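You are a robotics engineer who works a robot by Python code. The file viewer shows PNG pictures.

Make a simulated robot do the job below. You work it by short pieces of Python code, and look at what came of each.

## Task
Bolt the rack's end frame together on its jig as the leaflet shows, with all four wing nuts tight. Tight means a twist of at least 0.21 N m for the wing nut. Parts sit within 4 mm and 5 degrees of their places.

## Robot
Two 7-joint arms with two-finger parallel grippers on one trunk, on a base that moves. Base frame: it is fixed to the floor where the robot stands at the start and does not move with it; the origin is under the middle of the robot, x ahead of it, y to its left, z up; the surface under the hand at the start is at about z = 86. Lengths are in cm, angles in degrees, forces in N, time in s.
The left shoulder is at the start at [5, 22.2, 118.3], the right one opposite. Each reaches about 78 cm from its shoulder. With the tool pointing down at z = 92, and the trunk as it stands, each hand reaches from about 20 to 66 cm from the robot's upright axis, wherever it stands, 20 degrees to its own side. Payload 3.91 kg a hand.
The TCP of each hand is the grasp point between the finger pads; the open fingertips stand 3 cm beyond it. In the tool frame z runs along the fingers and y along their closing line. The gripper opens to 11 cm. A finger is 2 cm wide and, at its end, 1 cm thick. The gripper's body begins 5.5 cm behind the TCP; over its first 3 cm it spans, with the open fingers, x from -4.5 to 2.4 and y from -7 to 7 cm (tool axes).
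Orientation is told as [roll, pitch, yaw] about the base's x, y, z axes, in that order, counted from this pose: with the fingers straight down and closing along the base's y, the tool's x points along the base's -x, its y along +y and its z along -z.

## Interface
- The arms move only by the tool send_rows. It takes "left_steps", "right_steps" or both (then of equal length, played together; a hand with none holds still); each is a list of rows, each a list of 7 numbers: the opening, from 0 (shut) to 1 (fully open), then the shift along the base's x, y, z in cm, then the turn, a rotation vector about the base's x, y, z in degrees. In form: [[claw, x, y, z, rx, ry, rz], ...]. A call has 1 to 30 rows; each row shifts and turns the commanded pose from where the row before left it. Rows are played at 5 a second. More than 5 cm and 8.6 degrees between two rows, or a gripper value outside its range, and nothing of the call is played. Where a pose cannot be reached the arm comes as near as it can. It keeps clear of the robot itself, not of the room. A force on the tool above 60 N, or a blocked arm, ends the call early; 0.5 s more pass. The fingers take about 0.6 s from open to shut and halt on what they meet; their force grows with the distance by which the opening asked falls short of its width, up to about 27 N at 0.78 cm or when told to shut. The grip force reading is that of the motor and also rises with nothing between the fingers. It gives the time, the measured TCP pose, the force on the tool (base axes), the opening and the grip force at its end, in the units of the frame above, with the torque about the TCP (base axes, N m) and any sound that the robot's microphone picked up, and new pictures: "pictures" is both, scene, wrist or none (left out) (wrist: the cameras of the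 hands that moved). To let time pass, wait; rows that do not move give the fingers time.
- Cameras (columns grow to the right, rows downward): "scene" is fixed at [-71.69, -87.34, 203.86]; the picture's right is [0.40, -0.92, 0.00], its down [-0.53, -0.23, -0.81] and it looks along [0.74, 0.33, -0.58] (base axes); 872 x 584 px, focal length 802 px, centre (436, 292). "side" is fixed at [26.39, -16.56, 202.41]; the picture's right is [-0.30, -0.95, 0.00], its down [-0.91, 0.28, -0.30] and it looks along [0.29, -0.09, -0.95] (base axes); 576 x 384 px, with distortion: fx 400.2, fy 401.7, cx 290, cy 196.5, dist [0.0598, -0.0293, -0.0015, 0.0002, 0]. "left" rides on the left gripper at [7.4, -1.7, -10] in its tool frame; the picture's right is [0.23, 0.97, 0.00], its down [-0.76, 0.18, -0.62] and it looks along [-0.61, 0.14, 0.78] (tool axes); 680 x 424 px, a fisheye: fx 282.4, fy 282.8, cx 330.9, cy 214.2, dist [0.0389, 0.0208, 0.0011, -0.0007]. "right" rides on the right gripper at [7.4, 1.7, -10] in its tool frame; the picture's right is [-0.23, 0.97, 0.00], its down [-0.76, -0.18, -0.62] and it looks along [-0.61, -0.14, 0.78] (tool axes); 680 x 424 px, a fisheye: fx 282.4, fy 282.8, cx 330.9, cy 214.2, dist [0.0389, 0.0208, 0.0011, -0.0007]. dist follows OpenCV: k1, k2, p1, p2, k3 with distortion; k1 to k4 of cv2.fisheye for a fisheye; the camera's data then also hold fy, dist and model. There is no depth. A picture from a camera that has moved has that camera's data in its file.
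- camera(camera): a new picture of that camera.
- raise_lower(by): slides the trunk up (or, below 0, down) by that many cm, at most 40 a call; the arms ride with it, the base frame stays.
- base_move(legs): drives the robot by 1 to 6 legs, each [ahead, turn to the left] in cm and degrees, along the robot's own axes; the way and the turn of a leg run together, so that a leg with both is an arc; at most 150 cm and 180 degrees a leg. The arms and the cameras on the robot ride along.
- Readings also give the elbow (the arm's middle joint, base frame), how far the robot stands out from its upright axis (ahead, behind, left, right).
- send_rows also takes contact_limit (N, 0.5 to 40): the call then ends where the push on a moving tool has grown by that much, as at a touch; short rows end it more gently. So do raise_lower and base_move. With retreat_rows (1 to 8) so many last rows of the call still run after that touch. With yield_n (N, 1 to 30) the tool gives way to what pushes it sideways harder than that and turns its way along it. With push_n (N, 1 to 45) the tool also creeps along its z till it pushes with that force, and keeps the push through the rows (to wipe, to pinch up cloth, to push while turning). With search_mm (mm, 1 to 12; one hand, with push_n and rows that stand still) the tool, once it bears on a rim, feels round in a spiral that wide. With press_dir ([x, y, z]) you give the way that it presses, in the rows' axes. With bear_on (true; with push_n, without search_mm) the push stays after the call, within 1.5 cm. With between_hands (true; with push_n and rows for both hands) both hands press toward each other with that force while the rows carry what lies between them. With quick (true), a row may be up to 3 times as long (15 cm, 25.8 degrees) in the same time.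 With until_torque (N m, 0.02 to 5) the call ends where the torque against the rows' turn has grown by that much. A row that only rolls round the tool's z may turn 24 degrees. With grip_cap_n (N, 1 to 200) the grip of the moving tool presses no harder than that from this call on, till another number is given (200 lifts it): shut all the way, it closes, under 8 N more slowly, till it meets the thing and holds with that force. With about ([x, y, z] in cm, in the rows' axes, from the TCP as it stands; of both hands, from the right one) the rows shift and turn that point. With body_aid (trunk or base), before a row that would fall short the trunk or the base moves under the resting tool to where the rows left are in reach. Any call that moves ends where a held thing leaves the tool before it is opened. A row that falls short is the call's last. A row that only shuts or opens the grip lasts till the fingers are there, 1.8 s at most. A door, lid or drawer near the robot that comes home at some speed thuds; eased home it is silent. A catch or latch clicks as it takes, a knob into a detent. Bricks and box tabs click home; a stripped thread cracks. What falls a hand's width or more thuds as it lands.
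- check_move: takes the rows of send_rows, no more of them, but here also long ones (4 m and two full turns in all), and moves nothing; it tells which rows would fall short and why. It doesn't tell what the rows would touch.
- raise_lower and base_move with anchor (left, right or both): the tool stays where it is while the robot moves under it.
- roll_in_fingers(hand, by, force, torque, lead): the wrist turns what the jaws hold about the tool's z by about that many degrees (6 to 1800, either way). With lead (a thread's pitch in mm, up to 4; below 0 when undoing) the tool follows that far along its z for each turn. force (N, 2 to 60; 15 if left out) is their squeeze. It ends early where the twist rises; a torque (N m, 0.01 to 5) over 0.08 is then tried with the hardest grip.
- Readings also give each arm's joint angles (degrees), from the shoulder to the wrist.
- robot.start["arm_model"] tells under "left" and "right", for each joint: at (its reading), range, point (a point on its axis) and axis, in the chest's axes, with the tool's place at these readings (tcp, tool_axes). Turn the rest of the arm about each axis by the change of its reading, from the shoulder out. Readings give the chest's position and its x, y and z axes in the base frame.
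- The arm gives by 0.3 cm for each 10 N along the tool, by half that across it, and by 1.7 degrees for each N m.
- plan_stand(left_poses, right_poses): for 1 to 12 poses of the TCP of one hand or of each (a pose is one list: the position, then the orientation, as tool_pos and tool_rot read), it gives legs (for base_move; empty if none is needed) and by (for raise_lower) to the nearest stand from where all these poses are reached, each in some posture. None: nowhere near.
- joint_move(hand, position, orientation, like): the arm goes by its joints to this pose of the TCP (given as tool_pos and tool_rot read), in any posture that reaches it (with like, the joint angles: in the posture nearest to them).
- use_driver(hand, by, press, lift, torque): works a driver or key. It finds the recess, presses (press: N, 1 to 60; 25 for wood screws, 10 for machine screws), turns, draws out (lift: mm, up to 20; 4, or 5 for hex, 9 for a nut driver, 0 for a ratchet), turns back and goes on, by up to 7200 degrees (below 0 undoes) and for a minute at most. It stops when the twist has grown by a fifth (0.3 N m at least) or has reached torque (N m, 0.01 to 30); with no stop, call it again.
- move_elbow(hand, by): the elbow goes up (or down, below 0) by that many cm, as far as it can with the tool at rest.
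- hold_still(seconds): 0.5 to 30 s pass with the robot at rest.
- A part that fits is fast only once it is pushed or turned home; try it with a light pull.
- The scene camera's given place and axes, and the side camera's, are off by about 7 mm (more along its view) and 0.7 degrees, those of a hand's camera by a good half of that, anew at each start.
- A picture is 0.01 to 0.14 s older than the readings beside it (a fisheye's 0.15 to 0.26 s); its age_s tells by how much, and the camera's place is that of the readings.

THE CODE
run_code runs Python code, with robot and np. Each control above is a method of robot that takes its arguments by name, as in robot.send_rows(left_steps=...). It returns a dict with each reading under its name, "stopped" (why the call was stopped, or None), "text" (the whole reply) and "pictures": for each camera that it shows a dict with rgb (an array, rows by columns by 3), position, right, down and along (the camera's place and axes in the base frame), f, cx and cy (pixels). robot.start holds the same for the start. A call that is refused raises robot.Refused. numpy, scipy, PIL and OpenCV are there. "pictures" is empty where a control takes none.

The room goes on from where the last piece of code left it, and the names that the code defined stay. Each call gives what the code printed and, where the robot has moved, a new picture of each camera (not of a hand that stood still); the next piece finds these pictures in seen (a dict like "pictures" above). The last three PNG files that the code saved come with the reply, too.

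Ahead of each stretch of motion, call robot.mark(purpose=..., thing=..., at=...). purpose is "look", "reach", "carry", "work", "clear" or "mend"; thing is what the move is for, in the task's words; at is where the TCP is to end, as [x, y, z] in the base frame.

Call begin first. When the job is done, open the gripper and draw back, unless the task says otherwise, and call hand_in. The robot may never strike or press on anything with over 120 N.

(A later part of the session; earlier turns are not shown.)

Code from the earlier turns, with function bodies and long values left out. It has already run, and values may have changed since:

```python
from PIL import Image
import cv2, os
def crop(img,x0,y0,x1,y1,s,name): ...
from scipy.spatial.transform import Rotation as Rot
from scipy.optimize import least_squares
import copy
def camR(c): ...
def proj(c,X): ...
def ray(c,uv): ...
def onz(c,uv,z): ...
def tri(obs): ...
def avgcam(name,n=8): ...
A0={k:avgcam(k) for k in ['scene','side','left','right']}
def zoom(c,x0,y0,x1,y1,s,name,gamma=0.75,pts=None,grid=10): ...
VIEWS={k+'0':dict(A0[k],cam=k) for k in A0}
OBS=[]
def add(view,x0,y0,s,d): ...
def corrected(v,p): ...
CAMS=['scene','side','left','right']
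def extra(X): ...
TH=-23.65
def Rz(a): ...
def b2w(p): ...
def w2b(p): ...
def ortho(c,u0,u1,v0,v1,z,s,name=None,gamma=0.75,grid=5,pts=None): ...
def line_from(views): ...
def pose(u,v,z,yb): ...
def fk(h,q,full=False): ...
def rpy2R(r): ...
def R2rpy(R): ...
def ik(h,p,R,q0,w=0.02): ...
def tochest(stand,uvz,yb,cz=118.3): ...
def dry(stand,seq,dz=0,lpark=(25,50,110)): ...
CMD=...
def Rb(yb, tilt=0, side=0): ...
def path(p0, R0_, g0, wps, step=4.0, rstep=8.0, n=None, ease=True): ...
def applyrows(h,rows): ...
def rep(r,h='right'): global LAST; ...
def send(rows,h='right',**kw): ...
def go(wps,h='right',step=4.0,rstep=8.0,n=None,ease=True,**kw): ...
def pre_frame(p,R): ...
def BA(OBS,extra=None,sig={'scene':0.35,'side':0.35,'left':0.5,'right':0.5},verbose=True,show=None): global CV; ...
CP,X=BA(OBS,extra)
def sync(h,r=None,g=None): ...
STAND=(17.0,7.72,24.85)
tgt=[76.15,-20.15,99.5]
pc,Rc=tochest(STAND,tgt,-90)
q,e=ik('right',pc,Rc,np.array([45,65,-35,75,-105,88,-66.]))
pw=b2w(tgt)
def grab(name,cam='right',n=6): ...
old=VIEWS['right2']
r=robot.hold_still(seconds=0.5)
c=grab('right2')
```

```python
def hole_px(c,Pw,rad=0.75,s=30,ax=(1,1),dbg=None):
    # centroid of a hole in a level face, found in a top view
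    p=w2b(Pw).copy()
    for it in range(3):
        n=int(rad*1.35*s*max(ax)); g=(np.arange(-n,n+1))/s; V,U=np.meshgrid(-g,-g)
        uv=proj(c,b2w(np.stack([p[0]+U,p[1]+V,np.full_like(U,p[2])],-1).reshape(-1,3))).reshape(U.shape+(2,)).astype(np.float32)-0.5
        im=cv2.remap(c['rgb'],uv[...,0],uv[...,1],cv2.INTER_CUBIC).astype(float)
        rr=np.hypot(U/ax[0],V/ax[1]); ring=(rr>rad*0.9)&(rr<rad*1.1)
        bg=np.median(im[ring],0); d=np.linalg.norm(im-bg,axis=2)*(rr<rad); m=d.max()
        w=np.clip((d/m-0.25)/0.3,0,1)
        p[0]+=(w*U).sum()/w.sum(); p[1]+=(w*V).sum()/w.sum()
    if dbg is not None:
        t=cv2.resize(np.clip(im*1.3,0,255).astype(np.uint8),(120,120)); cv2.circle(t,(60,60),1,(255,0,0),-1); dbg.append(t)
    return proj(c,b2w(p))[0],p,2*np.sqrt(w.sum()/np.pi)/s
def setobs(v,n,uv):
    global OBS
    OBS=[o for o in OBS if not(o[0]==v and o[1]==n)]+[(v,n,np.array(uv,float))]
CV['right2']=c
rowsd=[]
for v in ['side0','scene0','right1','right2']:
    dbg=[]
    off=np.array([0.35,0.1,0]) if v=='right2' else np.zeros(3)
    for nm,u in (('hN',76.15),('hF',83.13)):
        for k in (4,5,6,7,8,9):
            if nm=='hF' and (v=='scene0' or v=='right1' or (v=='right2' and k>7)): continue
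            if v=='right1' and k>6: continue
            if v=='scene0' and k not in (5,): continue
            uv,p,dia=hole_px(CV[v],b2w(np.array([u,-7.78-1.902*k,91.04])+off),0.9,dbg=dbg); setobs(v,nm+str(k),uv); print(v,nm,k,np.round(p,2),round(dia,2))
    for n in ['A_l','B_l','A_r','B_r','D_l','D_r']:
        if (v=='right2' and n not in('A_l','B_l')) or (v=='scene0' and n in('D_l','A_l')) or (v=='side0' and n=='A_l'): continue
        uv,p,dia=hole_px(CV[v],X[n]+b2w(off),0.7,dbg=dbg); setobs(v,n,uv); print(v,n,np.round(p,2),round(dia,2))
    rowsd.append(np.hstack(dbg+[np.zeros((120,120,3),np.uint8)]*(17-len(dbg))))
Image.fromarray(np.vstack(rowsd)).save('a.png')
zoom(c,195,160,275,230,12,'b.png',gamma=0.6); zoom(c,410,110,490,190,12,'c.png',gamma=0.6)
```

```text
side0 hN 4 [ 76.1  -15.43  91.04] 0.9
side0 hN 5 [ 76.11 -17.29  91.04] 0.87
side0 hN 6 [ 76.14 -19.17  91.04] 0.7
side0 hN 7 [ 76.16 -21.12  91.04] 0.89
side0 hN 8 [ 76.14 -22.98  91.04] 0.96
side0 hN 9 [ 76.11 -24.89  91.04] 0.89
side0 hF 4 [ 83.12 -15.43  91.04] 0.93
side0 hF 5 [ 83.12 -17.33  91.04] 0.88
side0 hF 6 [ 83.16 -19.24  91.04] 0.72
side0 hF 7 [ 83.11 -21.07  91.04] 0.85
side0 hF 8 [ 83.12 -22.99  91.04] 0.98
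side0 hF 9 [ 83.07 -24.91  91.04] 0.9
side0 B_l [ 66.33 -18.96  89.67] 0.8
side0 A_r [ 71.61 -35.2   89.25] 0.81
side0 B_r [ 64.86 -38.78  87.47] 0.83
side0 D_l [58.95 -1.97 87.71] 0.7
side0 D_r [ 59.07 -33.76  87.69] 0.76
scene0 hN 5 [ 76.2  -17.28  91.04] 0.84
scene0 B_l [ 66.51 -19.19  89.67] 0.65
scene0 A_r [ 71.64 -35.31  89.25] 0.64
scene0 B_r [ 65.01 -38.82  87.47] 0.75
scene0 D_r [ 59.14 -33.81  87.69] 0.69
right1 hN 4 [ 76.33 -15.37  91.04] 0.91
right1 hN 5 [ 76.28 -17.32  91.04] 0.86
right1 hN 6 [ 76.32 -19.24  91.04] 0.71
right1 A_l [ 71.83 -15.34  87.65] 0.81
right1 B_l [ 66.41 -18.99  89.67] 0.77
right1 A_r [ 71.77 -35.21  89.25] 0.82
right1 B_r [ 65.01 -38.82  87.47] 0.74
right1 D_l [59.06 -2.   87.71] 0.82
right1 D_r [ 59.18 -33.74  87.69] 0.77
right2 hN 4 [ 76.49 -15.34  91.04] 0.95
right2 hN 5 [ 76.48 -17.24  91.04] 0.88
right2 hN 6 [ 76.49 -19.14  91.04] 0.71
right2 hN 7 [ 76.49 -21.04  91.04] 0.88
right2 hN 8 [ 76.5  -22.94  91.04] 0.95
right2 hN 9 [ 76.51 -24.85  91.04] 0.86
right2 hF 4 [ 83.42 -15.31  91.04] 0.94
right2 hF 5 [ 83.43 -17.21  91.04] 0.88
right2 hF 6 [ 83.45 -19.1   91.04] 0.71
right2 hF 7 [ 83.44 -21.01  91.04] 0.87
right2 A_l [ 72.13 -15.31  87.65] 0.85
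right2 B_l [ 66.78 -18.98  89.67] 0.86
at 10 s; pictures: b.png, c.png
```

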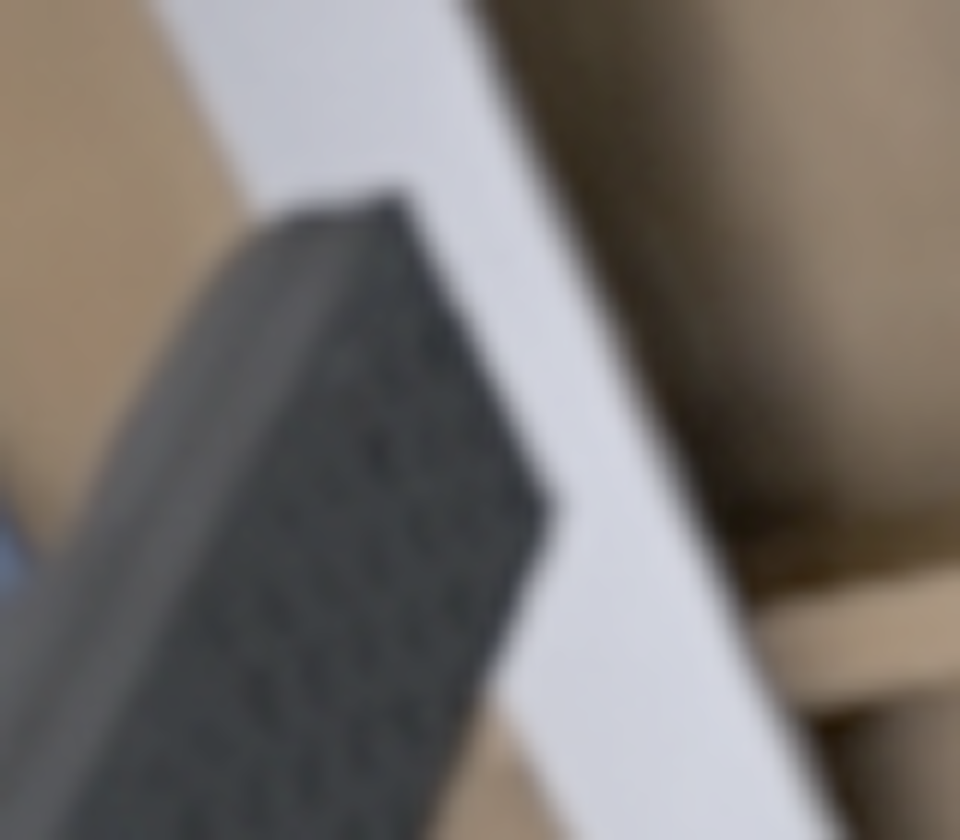

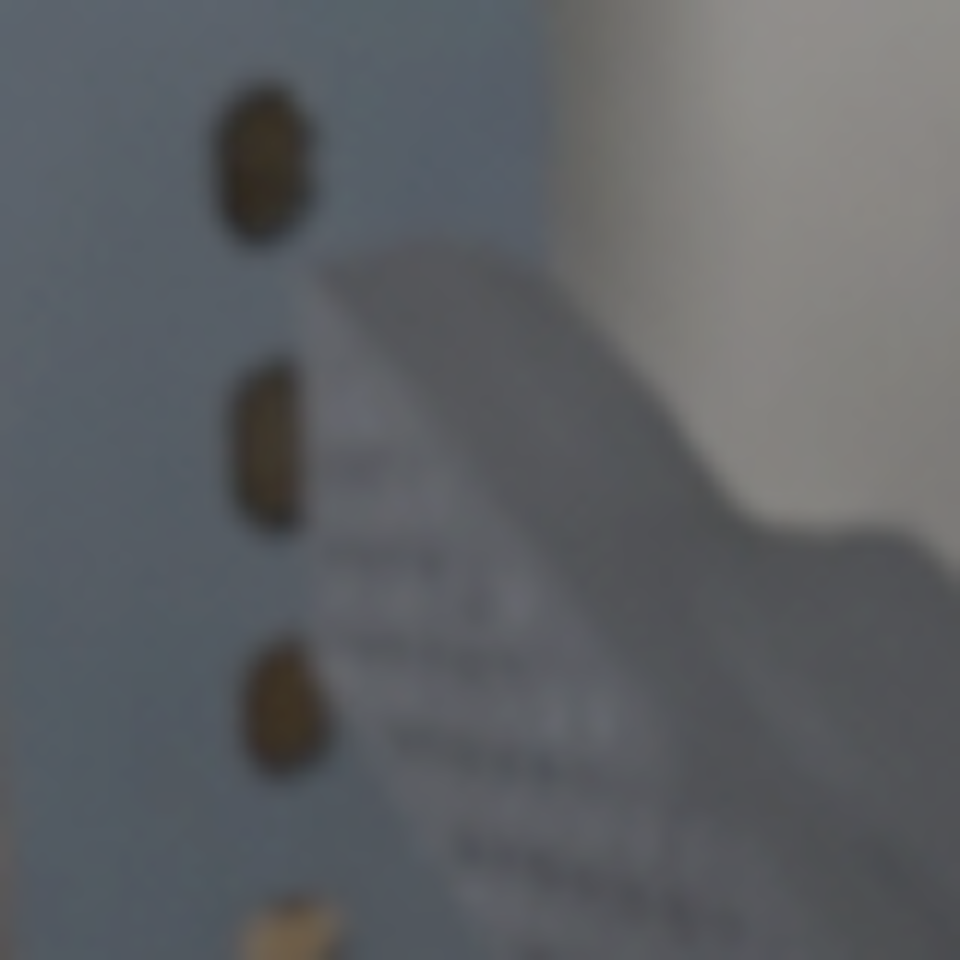

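```python
def toolcam(h):
    s=1 if h=='right' else -1
    c=dict(A0[h]); c['position']=np.array([7.40,1.737*s,-10.0])
    c['right']=np.array([-0.2286*s,0.9735,0]); c['down']=np.array([-0.7615,-0.1788*s,-0.6230]); c['along']=np.array([-0.6065,-0.1424*s,0.7822]); return c
FT=[((1,-1),(228.75,175.25)),((-1,-1),(241.5,202.5)),((1,1),(435.4,132.1)),((-1,1),(435.7,163.75))]
def BA(OBS,extra=None,sig={'scene':0.35,'side':0.3,'left':0.5,'right':0.4},verbose=True,show=None,pv=0.05):
    cnt={}
    for _,n,_ in OBS: cnt[n]=cnt.get(n,0)+1
    names=sorted(n for n in cnt if cnt[n]>1)
    X0=np.array([tri([(VIEWS[v],uv) for v,m,uv in OBS if m==n])[0] for n in names])
    byv={}
    for v,n,uv in OBS:
        if n in names: byv.setdefault(v,[]).append((names.index(n),uv))
    hv=[v for v in byv if VIEWS[v]['cam'] in('left','right')]; o=27+6*len(hv)
    def par(x,v):
        k=CAMS.index(VIEWS[v]['cam']); p=x[6*k:6*k+6].copy()
        if v in hv: p+=x[27+6*hv.index(v):33+6*hv.index(v)]
        return p
    tc=toolcam('right')
    def f(x):
        r=[];X=x[o:].reshape(-1,3)
        for v,l in byv.items():
            c=corrected(VIEWS[v],par(x,v))
            r.append(((proj(c,X[[i for i,_ in l]])-np.array([u for _,u in l]))/sig[VIEWS[v]['cam']]).ravel())
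        for k in range(4):
            s=np.array([.4,.4,.7,.45,.45,.45]) if k<2 else np.array([.22,.22,.3,.25,.25,.25])
            r.append(x[6*k:6*k+6]/s)
        r.append(x[27:o]/pv); r.append(x[24:27]/[.15,.06,.3])
        r.append(((proj(corrected(tc,x[18:24]),[[a*(1+x[24]),b*(5.5+x[25]),3+x[26]] for (a,b),_ in FT])-np.array([u for _,u in FT]))/0.4).ravel())
        if extra: r.append(np.array(extra(dict(zip(names,X)))))
        return np.concatenate(r)
    s=least_squares(f,np.r_[np.zeros(o),X0.ravel()],loss='soft_l1',f_scale=1.5)
    CP={CAMS[k]:s.x[6*k:6*k+6] for k in range(4)}; X=dict(zip(names,s.x[o:].reshape(-1,3)))
    global CV
    CV={v:corrected(VIEWS[v],par(s.x,v)) for v in byv}
    if verbose:
        for k in CP: print(k,np.round(CP[k],2))
        x=s.x; print('finger',np.round(x[24:27],2),np.round(proj(corrected(tc,x[18:24]),[[a*(1+x[24]),b*(5.5+x[25]),3+x[26]] for (a,b),_ in FT])-np.array([u for _,u in FT]),1).tolist())
        for i,v in enumerate(hv): print(' ',v,np.round(s.x[27+6*i:33+6*i],2))
        for n in names:
            if show is None or any(n.startswith(a) for a in show):
                print(n,np.round(w2b(X[n]),2),' '.join('%s:%.1f'%(v,np.linalg.norm(proj(CV[v],X[n])[0]-uv)) for v,m,uv in OBS if m==n))
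    return CP,X
def extra(X):
    r=[]
    for g in (['F_lb','F_lf','F_rb','F_rf','N_lb','N_lf','N_rb','N_rf']+[n for n in X if n[:2] in('hN','hF')],['T_nr','T_nl','T_fr'],['J_nl','J_nr','J_fl'],['bNL_fr','bNR_fr','bNR_fl','bFL_nl','bFL_nr','bFR_nl','bFR_nr','bNL_fl'],['D_l','D_r'],['n1','n2','n3','n4']):
        z=np.array([X[n][2] for n in g]); r+=list((z-z.mean())/0.04)
    return r
CP,X=BA(OBS,extra)
```

```text
scene [ 0.11 -0.16 -0.    0.64  0.26  0.39]
side [ 0.24 -0.15 -0.9  -0.08 -0.29 -0.01]
left [-0.02 -0.2  -0.    0.05  0.18 -0.01]
right [0.03 0.23 0.02 0.3  0.11 0.17]
finger [-0.05  0.16 -0.02] [[-0.2, -0.1], [0.2, -0.7], [-0.4, 0.2], [0.5, 0.5]]
  left0 [-0.03 -0.    0.    0.    0.01  0.01]
  right0 [ 0.   -0.01 -0.   -0.    0.01  0.03]
  right1 [-0.   -0.   -0.02  0.01 -0.02  0.02]
  left1 [ 0.03 -0.   -0.    0.   -0.   -0.01]
  right2 [-0.03 -0.01 -0.   -0.01  0.02 -0.01]
A_l [ 71.99 -15.39  87.58] scene0:0.8 side0:0.2 left0:1.2 right0:0.3 right1:0.1 right2:0.1
A_r [ 71.9  -35.32  89.16] left0:0.3 side0:0.2 scene0:0.1 right1:0.3
B_l [ 66.59 -19.08  89.57] left0:0.4 right0:0.4 side0:0.3 scene0:0.7 right1:0.3 right2:0.2
B_r [ 65.13 -38.9   87.48] right0:0.2 side0:0.3 scene0:0.1 right1:0.1
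D_l [59.17 -2.02 87.67] left0:0.3 right0:0.2 side0:0.2 right1:0.1
D_r [ 59.29 -33.85  87.65] left0:0.2 side0:0.1 scene0:0.1 right1:0.2
F_lb [85.06 -3.07 91.02] scene0:0.2 side0:0.0 right1:0.2
F_lf [81.22 -3.22 91.02] scene0:0.4 left0:0.6 right1:0.2
F_rb [ 85.16 -37.33  91.02] scene0:0.2 side0:0.2 left0:0.6 right1:0.3
F_rbot [ 81.51 -37.45  87.3 ] scene0:0.0 side0:0.1
F_rf [ 81.66 -37.25  91.02] scene0:0.2 side0:0.5 left0:0.3 right1:0.4
J_fl [65.6  45.69 87.7 ] side0:0.1 left1:0.1
J_nl [37.7  45.73 87.71] scene0:0.0 left0:0.5 right0:0.6 left1:0.5
J_nr [37.69  7.87 87.68] left0:1.2 right0:0.5 side0:0.3 left1:0.4
N_lb [78.08 -3.07 91.01] scene0:0.2 side0:0.0 left0:0.4 right1:0.2
N_lbot [74.61 -3.2  86.89] scene0:0.4 side0:0.2 left0:0.6
N_lf [74.35 -3.18 91.02] scene0:0.1 left0:0.9 right1:0.5
N_rb [ 78.16 -37.37  91.02] scene0:0.1 side0:0.5 left0:0.7 right1:1.0
N_rf [ 74.64 -37.3   91.03] scene0:0.2 side0:0.5 left0:0.3 right1:0.4
T_fr [ 86.15 -41.12  86.73] scene0:0.2 side0:0.2
T_nl [56.23  0.68 86.72] scene0:0.2 side0:0.1 left0:0.6 right0:0.4 right1:0.2
T_nr [ 56.39 -41.1   86.73] scene0:0.1 side0:0.6 right0:0.6 right1:0.1
bFL_fr [63.06 33.3  91.63] scene0:0.1 left0:0.2
bFL_nl [60.5  37.34 91.71] scene0:0.4 left0:0.4 side0:0.3 left1:0.4
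bFL_nr [60.49 33.35 91.71] scene0:0.2 left0:0.1 side0:0.2 left1:0.2
bFL_nrb [60.73 33.73 87.64] scene0:0.1 left0:0.2 side0:0.0
bFR_nl [60.45 20.34 91.67] left0:0.7 side0:0.4 scene0:0.2 left1:1.4
bFR_nlb [60.49 20.31 88.07] left0:0.6 left1:0.6
bFR_nr [60.46 16.24 91.7 ] left0:0.5 side0:0.3
bFR_nrb [60.43 16.38 88.  ] left0:0.5 side0:0.4
bNL_fl [42.74 37.41 91.71] left1:0.1 left0:0.1
bNL_fr [42.65 33.34 91.72] scene0:0.3 left0:0.3 right0:0.3
bNL_frb [42.76 33.47 87.96] scene0:0.6 left0:0.2 right0:0.4
bNL_nr [40.19 33.51 91.4 ] scene0:0.0 left0:0.5 right0:0.4
bNL_nrb [39.97 33.59 87.81] scene0:0.2 left0:0.2
bNR_fl [42.73 20.33 91.72] scene0:0.4 left0:0.4 left1:0.4
bNR_fr [42.71 16.38 91.72] scene0:0.1 left0:0.5 right0:0.3
bNR_frb [42.74 16.53 87.96] scene0:0.3 right0:0.3
bNR_nr [40.02 16.39 91.53] scene0:0.3 left0:0.9 right0:1.8
hF4 [ 83.33 -15.41  91.02] side0:0.1 right2:0.1
hF5 [ 83.33 -17.31  91.02] side0:0.1 right2:0.0
hF6 [ 83.36 -19.22  91.02] side0:0.2 right2:0.1
hF7 [ 83.34 -21.12  91.02] side0:0.1 right2:0.0
hN4 [ 76.37 -15.43  91.03] side0:0.3 right1:0.5 right2:0.1
hN5 [ 76.36 -17.34  91.03] side0:0.2 scene0:0.0 right1:0.3 right2:0.0
hN6 [ 76.38 -19.24  91.03] side0:0.2 right1:0.4 right2:0.1
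hN7 [ 76.37 -21.15  91.02] side0:0.1 right2:0.0
hN8 [ 76.38 -23.05  91.02] side0:0.2 right2:0.1
hN9 [ 76.38 -24.96  91.02] side0:0.2 right2:0.1
n1 [71.1  -7.45 87.63] scene0:0.1 side0:0.2 left0:0.5 right1:0.3
n2 [67.06 -5.02 87.62] side0:0.3 left0:0.4 right0:0.4 right1:0.3
n3 [ 65.61 -14.94  87.62] scene0:0.1 side0:0.3 left0:0.4 right0:0.2 right1:0.3
n4 [ 78.17 -39.56  87.61] scene0:0.3 side0:0.3
sFL [83.3  -7.79 92.57] scene0:0.4 side0:0.3 left0:0.4 right1:0.7
sFR [ 83.3  -32.56  92.54] scene0:0.1 side0:0.1 left0:0.2 right1:0.1
sNL [76.25 -7.84 92.73] scene0:0.3 side0:0.2 left0:0.5 right1:0.7
sNR [ 76.38 -32.55  92.64] scene0:0.3 side0:0.1 left0:0.1 right1:0.4
at 10 s; pictures: none, as the robot has not moved
```

```python
def rows_to(pts,h='right'):
    # pts: list of (bench p, R, g): one row each
    p,R,g=CMD[h]; rows=[]
    for q,Rq,gq in pts:
        q=b2w(q); rows.append([float(gq)]+list(map(float,q-p))+list(map(float,np.degrees(Rot.from_matrix(Rq@R.T).as_rotvec())))); p,R=q,Rq
    return rows
R=Rb(-90)
rows=rows_to([([76.25,-20.18,99.0],R,.47),([76.36,-20.2,98.0],R,.47),([76.36,-20.2,96.7],R,.47),([76.36,-20.2,95.2],R,.47),([76.36,-20.2,93.7],R,.47),([76.36,-20.2,92.4],R,.47),([76.36,-20.2,91.7],R,.47),([76.36,-20.2,91.7],R,.47)])
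r=send(rows)
if not r['stopped']:
    r=send([[0,0,0,0,0,0,0],[0,0,0,0,0,0,0],[0,0,0,0,0,0,0]])
```

```text
t 11.9 stopped: None | bench [ 76.42 -20.22  91.62] rpy [ -0.1  -0.3 -90. ] cmd [ 76.36 -20.2   91.7 ] [  0.   0. -90.]
   F [ 1.1  0.5 -0.4] M [-0.01 -0.    0.  ] w 5.12 gf 0.0 q [37.9, 70.0, -35.8, 81.0, -106.2, 91.4, -62.3] elb [ 50. -32. 110.] chest [18.76, 0.25, 118.47]
    ["right joints allow a turn about the tool's z of: [250.0, -110.0]", 'stops so far: 1']
t 12.8 stopped: None | bench [ 76.37 -20.21  91.62] rpy [ -0.1  -0.2 -90. ] cmd [ 76.36 -20.2   91.7 ] [  0.   0. -90.]
   F [-2.4 -1.8  0. ] M [0.09 0.   0.  ] w 3.82 gf 27.6 q [37.9, 70.0, -35.8, 81.0, -106.1, 91.4, -62.3] elb [ 50. -32. 110.] chest [18.73, 0.24, 118.47]
    ["right joints allow a turn about the tool's z of: [250.0, -110.0]", 'stops so far: 1']
at 13 s; pictures: scene, right, side
```

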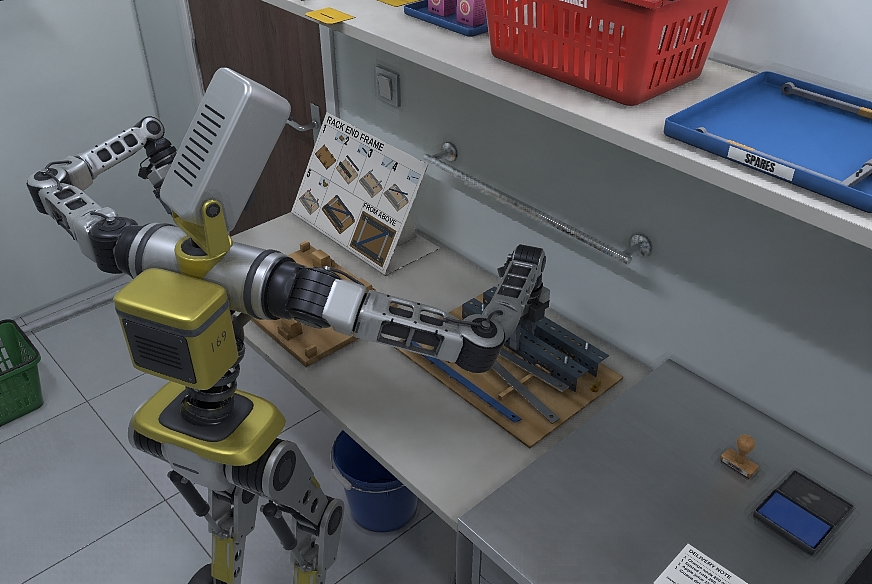

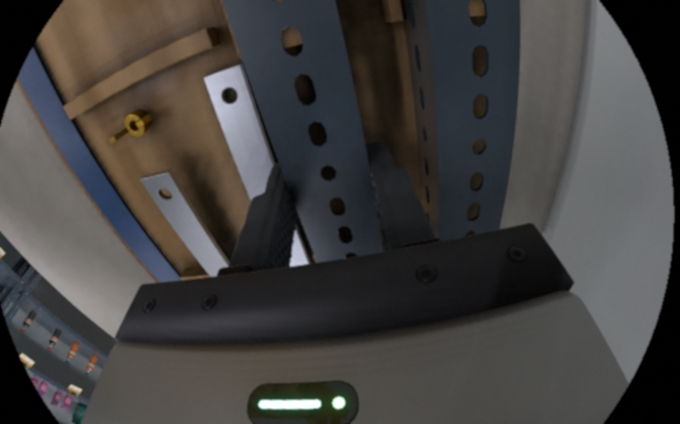

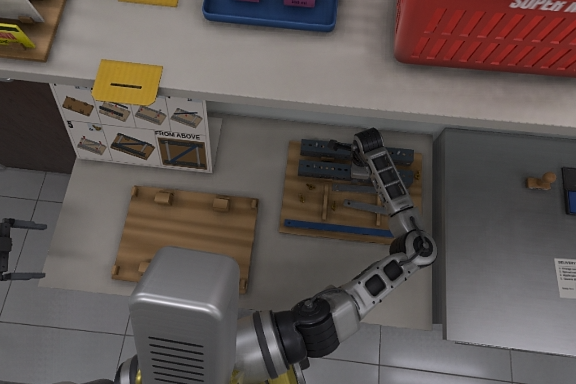

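```python
c=grab('right3')
R=Rb(-90)
wps=[([76.33,-20.2,94.0],R,0),([76.2,-20.1,97.2],R,0),([71,-14,98.8],R,0),([47,20,98.8],R,0),([41.6,26.85,97.6],R,0)]
rows=path(*CMD['right'],[(b2w(p),R_,g) for p,R_,g in wps],step=3.2)
print(len(rows),robot.check_move(right_steps=rows+[[0,0,0,-5.2,0,0,0]])['text'])
print(np.round(w2b(CMD['right'][0]+np.cumsum(np.array(rows)[:,1:4],0)),2)[:7])
```

```text
right3 cam in tool(read) [  7.49   1.76 -10.14] (cmd) [  7.52   1.79 -10.03]
22 every row is in reach
[[ 76.34 -20.2   93.23]
 [ 76.25 -20.14  96.57]
 [ 75.5  -19.33  97.89]
 [ 73.27 -16.75  98.57]
 [ 70.97 -13.96  98.8 ]
 [ 69.13 -11.56  98.8 ]
 [ 67.33  -9.13  98.8 ]]
at 13 s; pictures: scene, side
```

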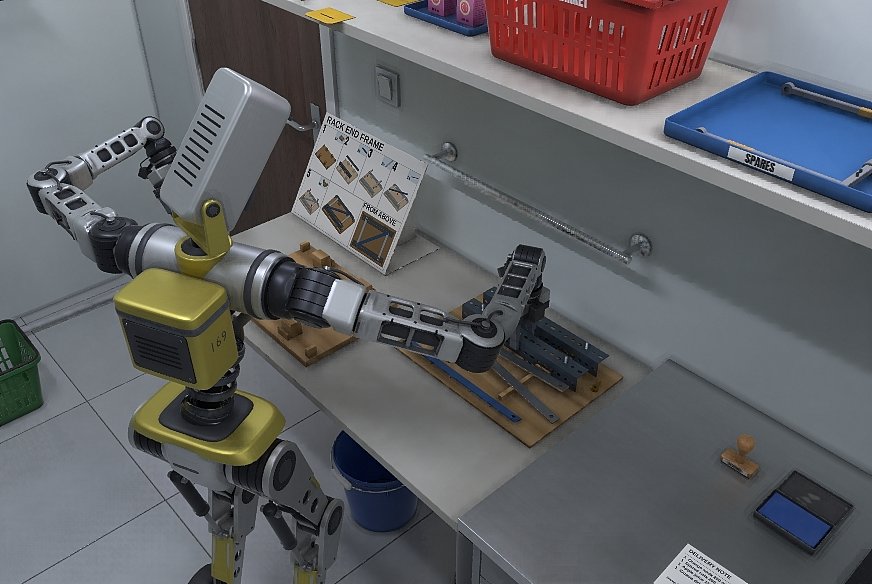

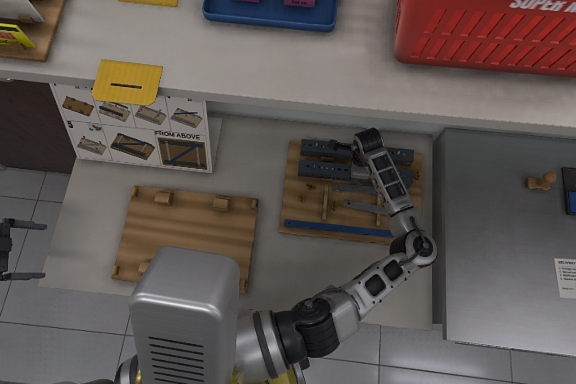

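```python
def mark(purpose,thing,p): robot.mark(purpose=purpose,thing=thing,at=[round(float(x),2) for x in b2w(p)])
def still(g,n=2): return [[float(g),0,0,0,0,0,0]]*n
mark('carry','near post',[41.6,26.85,92.6])
r=send(rows+still(0,3))
c=grab('right4'); cl=grab('left4','left')
zoom(cl,225,60,470,270,5.5,'a.png')
```

```text
t 17.9 stopped: None | bench [41.59 26.95 97.61] rpy [  0.   -0.2 -90. ] cmd [41.6  26.85 97.6 ] [  0.   0. -90.]
   F [ 0.1  0.2 -3.7] M [-0.02 -0.02  0.01] w 3.82 gf 26.7 q [80.2, 2.1, -85.2, 105.1, -98.3, 96.8, 36.9] elb [ 57.   3. 114.] chest [18.74, 0.25, 118.48]
    ["right joints allow a turn about the tool's z of: [140.0, -210.0]", 'stops so far: 1']
right4 cam in tool(read) [ 7.37  1.73 -9.97] (cmd) [ 7.5   1.73 -9.95]
left4 cam in tool(read) [  7.53  -1.84 -10.01] (cmd) [  7.54  -1.8  -10.01]
at 18 s; pictures: scene, right, side, a.png
```

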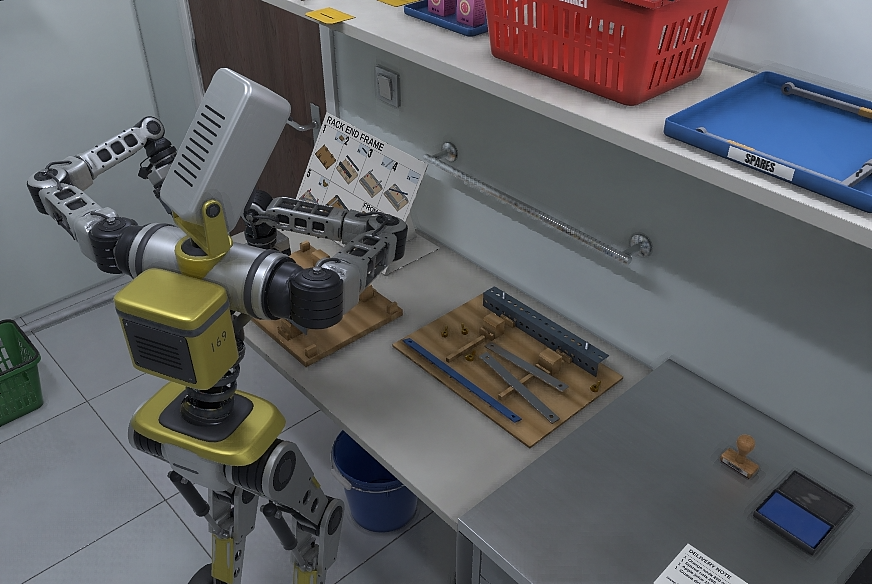

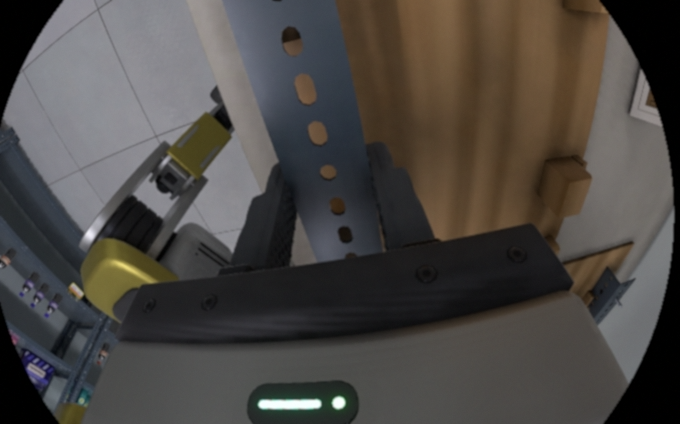

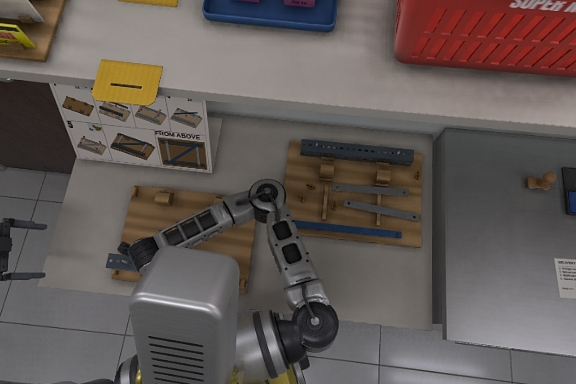

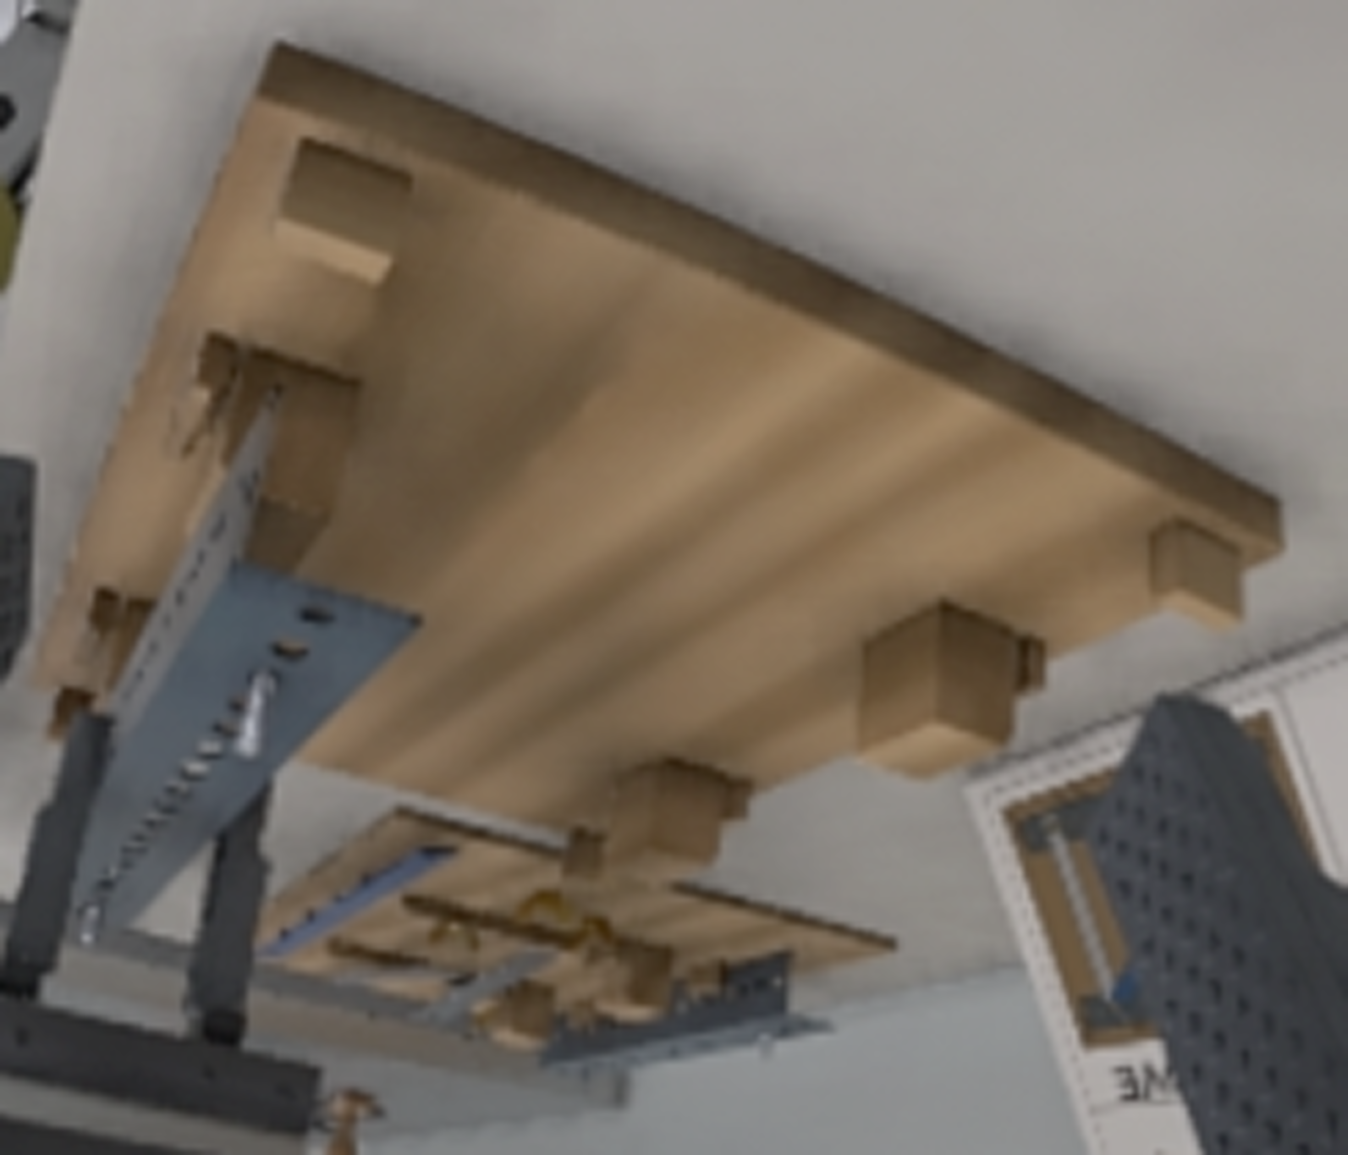

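```python
def boxlines(u0,u1,v0,v1,z0,z1):
    c=[[u,v,z] for u in(u0,u1) for v in(v0,v1) for z in(z0,z1)]
    return [(c[i],c[j]) for i in range(8) for j in range(i+1,8) if bin(i^j).count('1')==1]
def overlay(c,x0,y0,x1,y1,s,name,lines,gamma=0.7,flip=False):
    img=((c['rgb'][y0:y1,x0:x1]/255.)**gamma*255).astype(np.uint8)
    im=cv2.resize(img,None,fx=s,fy=s,interpolation=cv2.INTER_CUBIC)
    for col,L in lines:
        for a,b in L:
            t=np.linspace(0,1,25)[:,None]; uv=(proj(c,b2w(np.array(a)*(1-t)+np.array(b)*t))-[x0,y0])*s
            cv2.polylines(im,[np.round(uv*8).astype(np.int32)],False,col,1,cv2.LINE_AA,3)
    if flip: im=im[::-1,::-1]
    if name: Image.fromarray(im).save(name)
    return im
JIG=[]
for v0,v1 in((16.35,20.35),(33.35,37.35)):
    JIG+=boxlines(39.95,42.72,v0,v1,87.9,91.71)+boxlines(60.48,63.25,v0,v1,87.9,91.71)
def postlines(u,v,z,sgn):
    L=boxlines(u-1.9,u+1.9,v-17.15,v+17.15,z,z)+boxlines(u+sgn*1.9,u+sgn*1.9,v-17.15,v+17.15,z-3.8,z)
    return L+[([u,v+d,z],[u,v+d,z+1.8]) for d in(-12.37,12.37)]
PL=postlines(41.6,26.85,96.95,-1)
overlay(cl,225,60,330,235,7,'a.png',[((255,0,0),JIG),((0,255,0),PL)])
overlay(c,480,0,680,290,4,'b.png',[((255,0,0),JIG)])
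zoom(cl,250,75,310,140,16,'c.png')
```

```text
at 18 s; pictures: a.png, b.png, c.png
```

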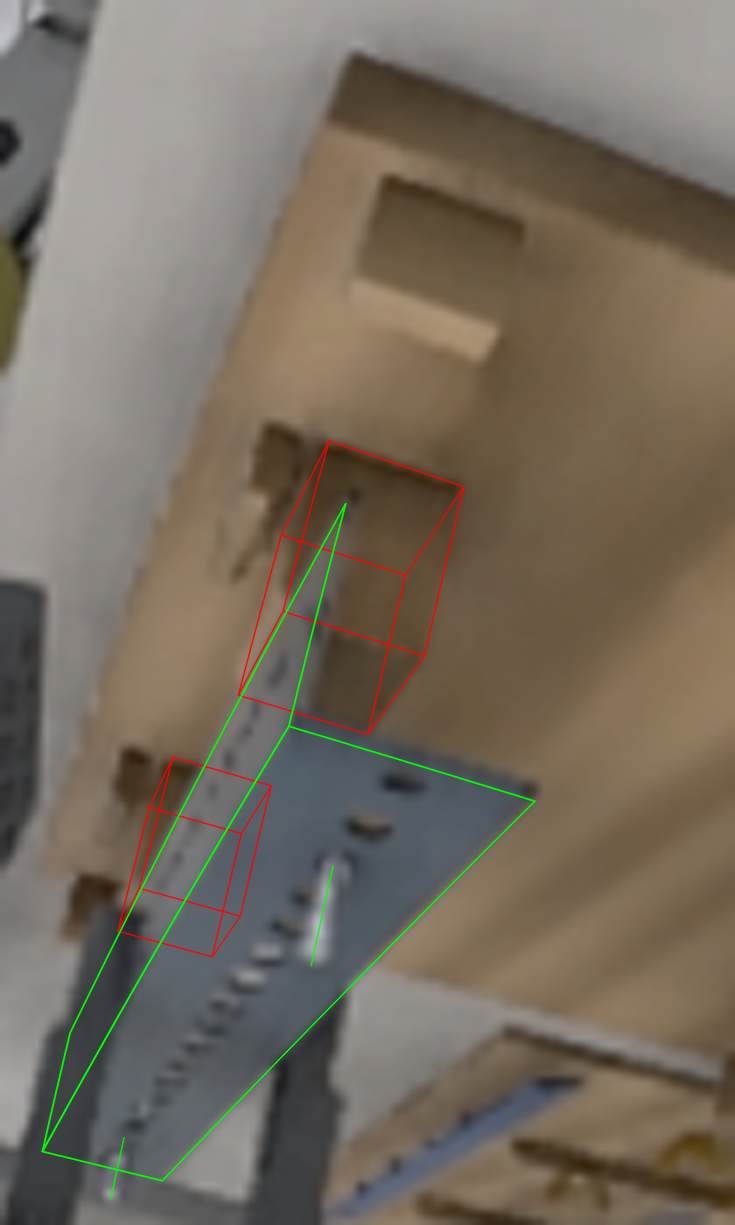

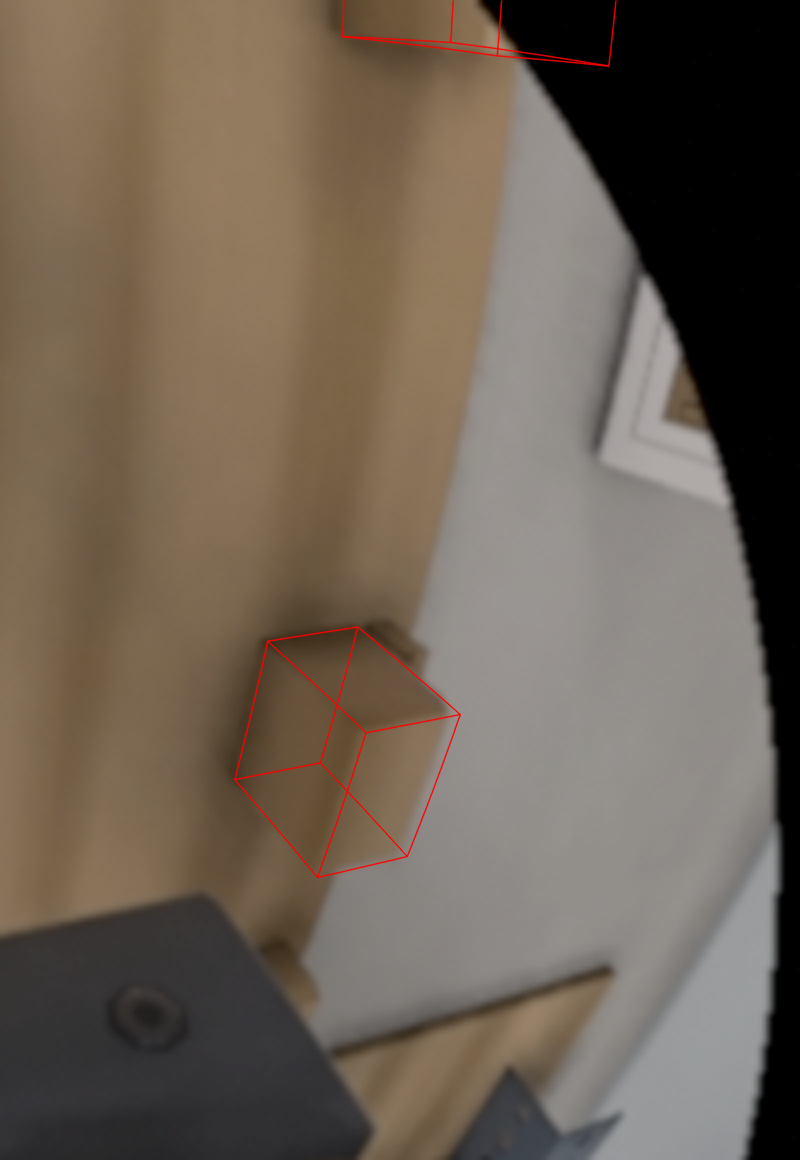

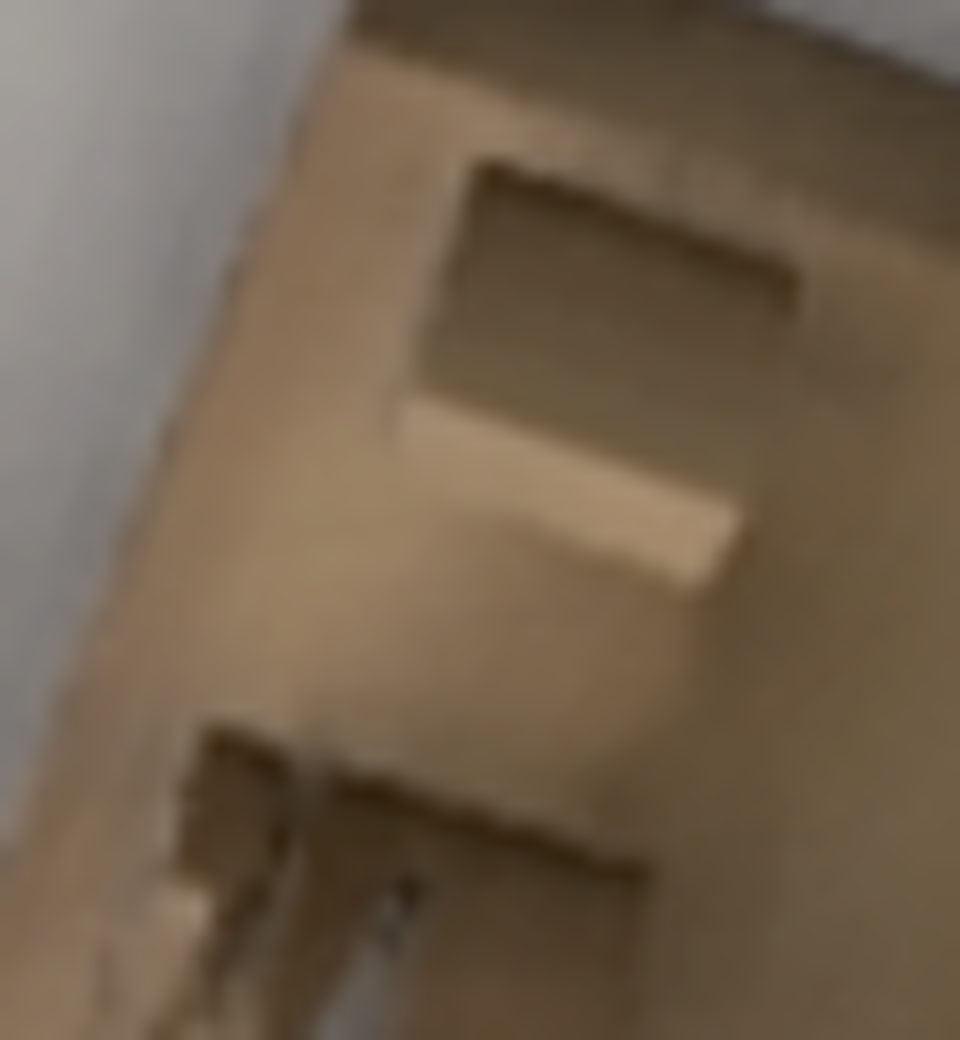

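```python
def T(v,x0,y0,s,u,w): return (CV[v],np.array([x0+u/s,y0+w/s]))
CV['left4']=cl; CV['right4']=c; CV['right3']=corrected(VIEWS['right3'],CP['right'])
print('NL stop outer bottom',np.round(w2b(onz(*T('left4',250,75,16,478,160),87.9)),2),np.round(w2b(onz(*T('left4',250,75,16,803,268),87.9)),2))
x,e=tri([T('left4',250,75,16,745,515),T('scene0',210,235,9,172,355)]); print('NL stop top outer far',np.round(w2b(x),2),e)
x,e=tri([T('left4',250,75,16,700,595),T('scene0',210,235,9,195,372)]); print('NL stop top inner far',np.round(w2b(x),2),e)
print('NL stop inner bottom',np.round(w2b(onz(*T('scene0',210,235,9,130,467),87.9)),2),np.round(w2b(onz(*T('scene0',210,235,9,209,436),87.9)),2))
print('FL stop inner bottom',np.round(w2b(onz(*T('scene0',210,235,9,835,152),87.9)),2),np.round(w2b(onz(*T('scene0',210,235,9,901,124),87.9)),2))
print('NR stop top',[np.round(w2b(onz(*T('left0',260,35,9,a,b),90.3)),2) for a,b in[(192,190),(240,225),(155,357),(105,320)]], np.round(w2b(onz(*T('left0',260,35,9,268,220),87.9)),2))
print('NR stop bottom',[np.round(w2b(onz(*T('scene1',110,330,5,a,b),87.9)),2) for a,b in[(1000,145),(1035,128),(978,120)]])
tc=corrected(toolcam('right'),CP['right'])
for v in ('right3','right4'):
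    cc=CV[v]; print(v,[np.round(hole_px(cc,b2w(np.array([76.37,-7.8-1.905*k,91.02])+(np.array([-34.76,47.05,5.9]) if v=='right4' else 0)),0.8)[1],2).tolist() for k in (4,5,6,7,8)])
```

```text
NL stop outer bottom [38.74 45.2  87.9 ] [41.11 45.33 87.9 ]
NL stop top outer far [41.13 45.25 90.04] [array([-0.2, -0.2]), array([ 0.1, -0.1])]
NL stop top inner far [41.18 44.16 90.01] [array([-0.1, -0.1]), array([ 0.1, -0. ])]
NL stop inner bottom [38.82 44.21 87.9 ] [41.18 44.04 87.9 ]
FL stop inner bottom [62.07 44.24 87.9 ] [64.35 44.18 87.9 ]
NR stop top [array([38.65,  8.44, 90.3 ]), array([38.69,  9.32, 90.3 ]), array([41.1 ,  9.36, 90.3 ]), array([41.04,  8.42, 90.3 ])] [38.86  9.54 87.9 ]
Traceback (most recent call last):
  File "code29", line 10, in <module>
    print('NR stop bottom',[np.round(w2b(onz(*T('scene1',110,330,5,a,b),87.9)),2) for a,b in[(1000,145),(1035,128),(978,120)]])
                                              ~^^^^^^^^^^^^^^^^^^^^^^^^
  File "code29", line 2, in T
    def T(v,x0,y0,s,u,w): return (CV[v],np.array([x0+u/s,y0+w/s]))
                                  ~~^^^
KeyError: 'scene1'
at 18 s; pictures: none, as the robot has not moved
```

```python
CV['scene1']=corrected(VIEWS['scene1'],CP['scene'])
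print('NR stop bottom',[np.round(w2b(onz(*T('scene1',110,330,5,a,b),87.9)),2) for a,b in[(1000,145),(1035,128)]])
for v in ('right3','right4'):
    cc=CV[v]; print(v,[np.round(hole_px(cc,b2w(np.array([76.37,-7.8-1.905*k,91.02])+(np.array([-34.76,47.05,5.9]) if v=='right4' else 0)),0.8)[1],2).tolist() for k in (4,5,6,7,8)])
print('block in right4',np.round(w2b(onz(*T('right4',480,0,4,267,640),87.9)),2),np.round(w2b(onz(*T('right4',480,0,4,233,778),87.9)),2),np.round(w2b(onz(*T('right4',480,0,4,362,730),91.71)),2),np.round(w2b(onz(*T('right4',480,0,4,338,35),87.9)),2))
print('post end in left4',[np.round(w2b(onz(*T('left4',225,60,7,a,b),96.9)),2) for a,b in[(298,717),(541,792)]])
```

```text
NR stop bottom [array([38.84,  7.93, 87.9 ]), array([40.64,  7.83, 87.9 ])]
right3 [[76.54, -15.29, 91.02], [76.53, -17.19, 91.02], [76.54, -19.11, 91.02], [76.54, -21.04, 91.02], [76.55, -22.95, 91.02]]
right4 [[41.74, 31.77, 96.92], [41.75, 29.9, 96.92], [41.74, 27.98, 96.92], [41.69, 25.93, 96.92], [41.75, 24.11, 96.92]]
block in right4 [60.47 20.37 87.9 ] [60.43 16.4  87.9 ] [60.36 20.43 91.71] [60.38 33.37 87.9 ]
post end in left4 [array([39.77, 44.27, 96.9 ]), array([43.5 , 44.25, 96.9 ])]
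at 18 s; pictures: none, as the robot has not moved
```

```python
R=Rb(-90)
zs=[97.0,96.4,95.9,95.4,94.9,94.4,93.9,93.5,93.1,92.8,92.55,92.35]
r=send(rows_to([([41.48,26.69,z],R,0) for z in zs]),contact_limit=8)
print(r['text'][-300:])
cl=grab('left5','left'); zoom(cl,225,60,330,235,7,'a.png')
```

```text
t 20.6 stopped: stopped in row 10 (right hand): the force on the tool changed by as much as was asked; the commanded pose now lies on the row's line, as far along as the tool got | bench [41.5  26.84 93.45] rpy [ -0.1  -0.2 -90. ] cmd [41.48 26.69 92.35] [  0.   0. -90.]
   F [-0.4  3.5 -3.2] M [-0.05  0.01 -0.01] w 3.81 gf 26.8 q [76.5, 2.5, -89.8, 104.2, -103.0, 92.9, 36.2] elb [ 57.   2. 112.] chest [18.75, 0.27, 118.47]
    ["right joints allow a turn about the tool's z of: [140.0, -210.0]", 'stops so far: 1', "stopped in row 10 (right hand): the force on the tool changed by as much as was asked; the commanded pose now lies on the row's line, as far along as the tool got"]
osition: [18.75, 0.27, 118.47]
chest axes: [[0.9998, 0.0212, -0.0002], [-0.0212, 0.9998, -0.0004], [0.0002, 0.0004, 1.0]]
stops so far: 1
stopped in row 10 (right hand): the force on the tool changed by as much as was asked; the commanded pose now lies on the row's line, as far along as the tool got
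left5 cam in tool(read) [  7.53  -1.82 -10.02] (cmd) [  7.58  -1.81 -10.  ]
at 21 s; pictures: scene, right, side, a.png
```

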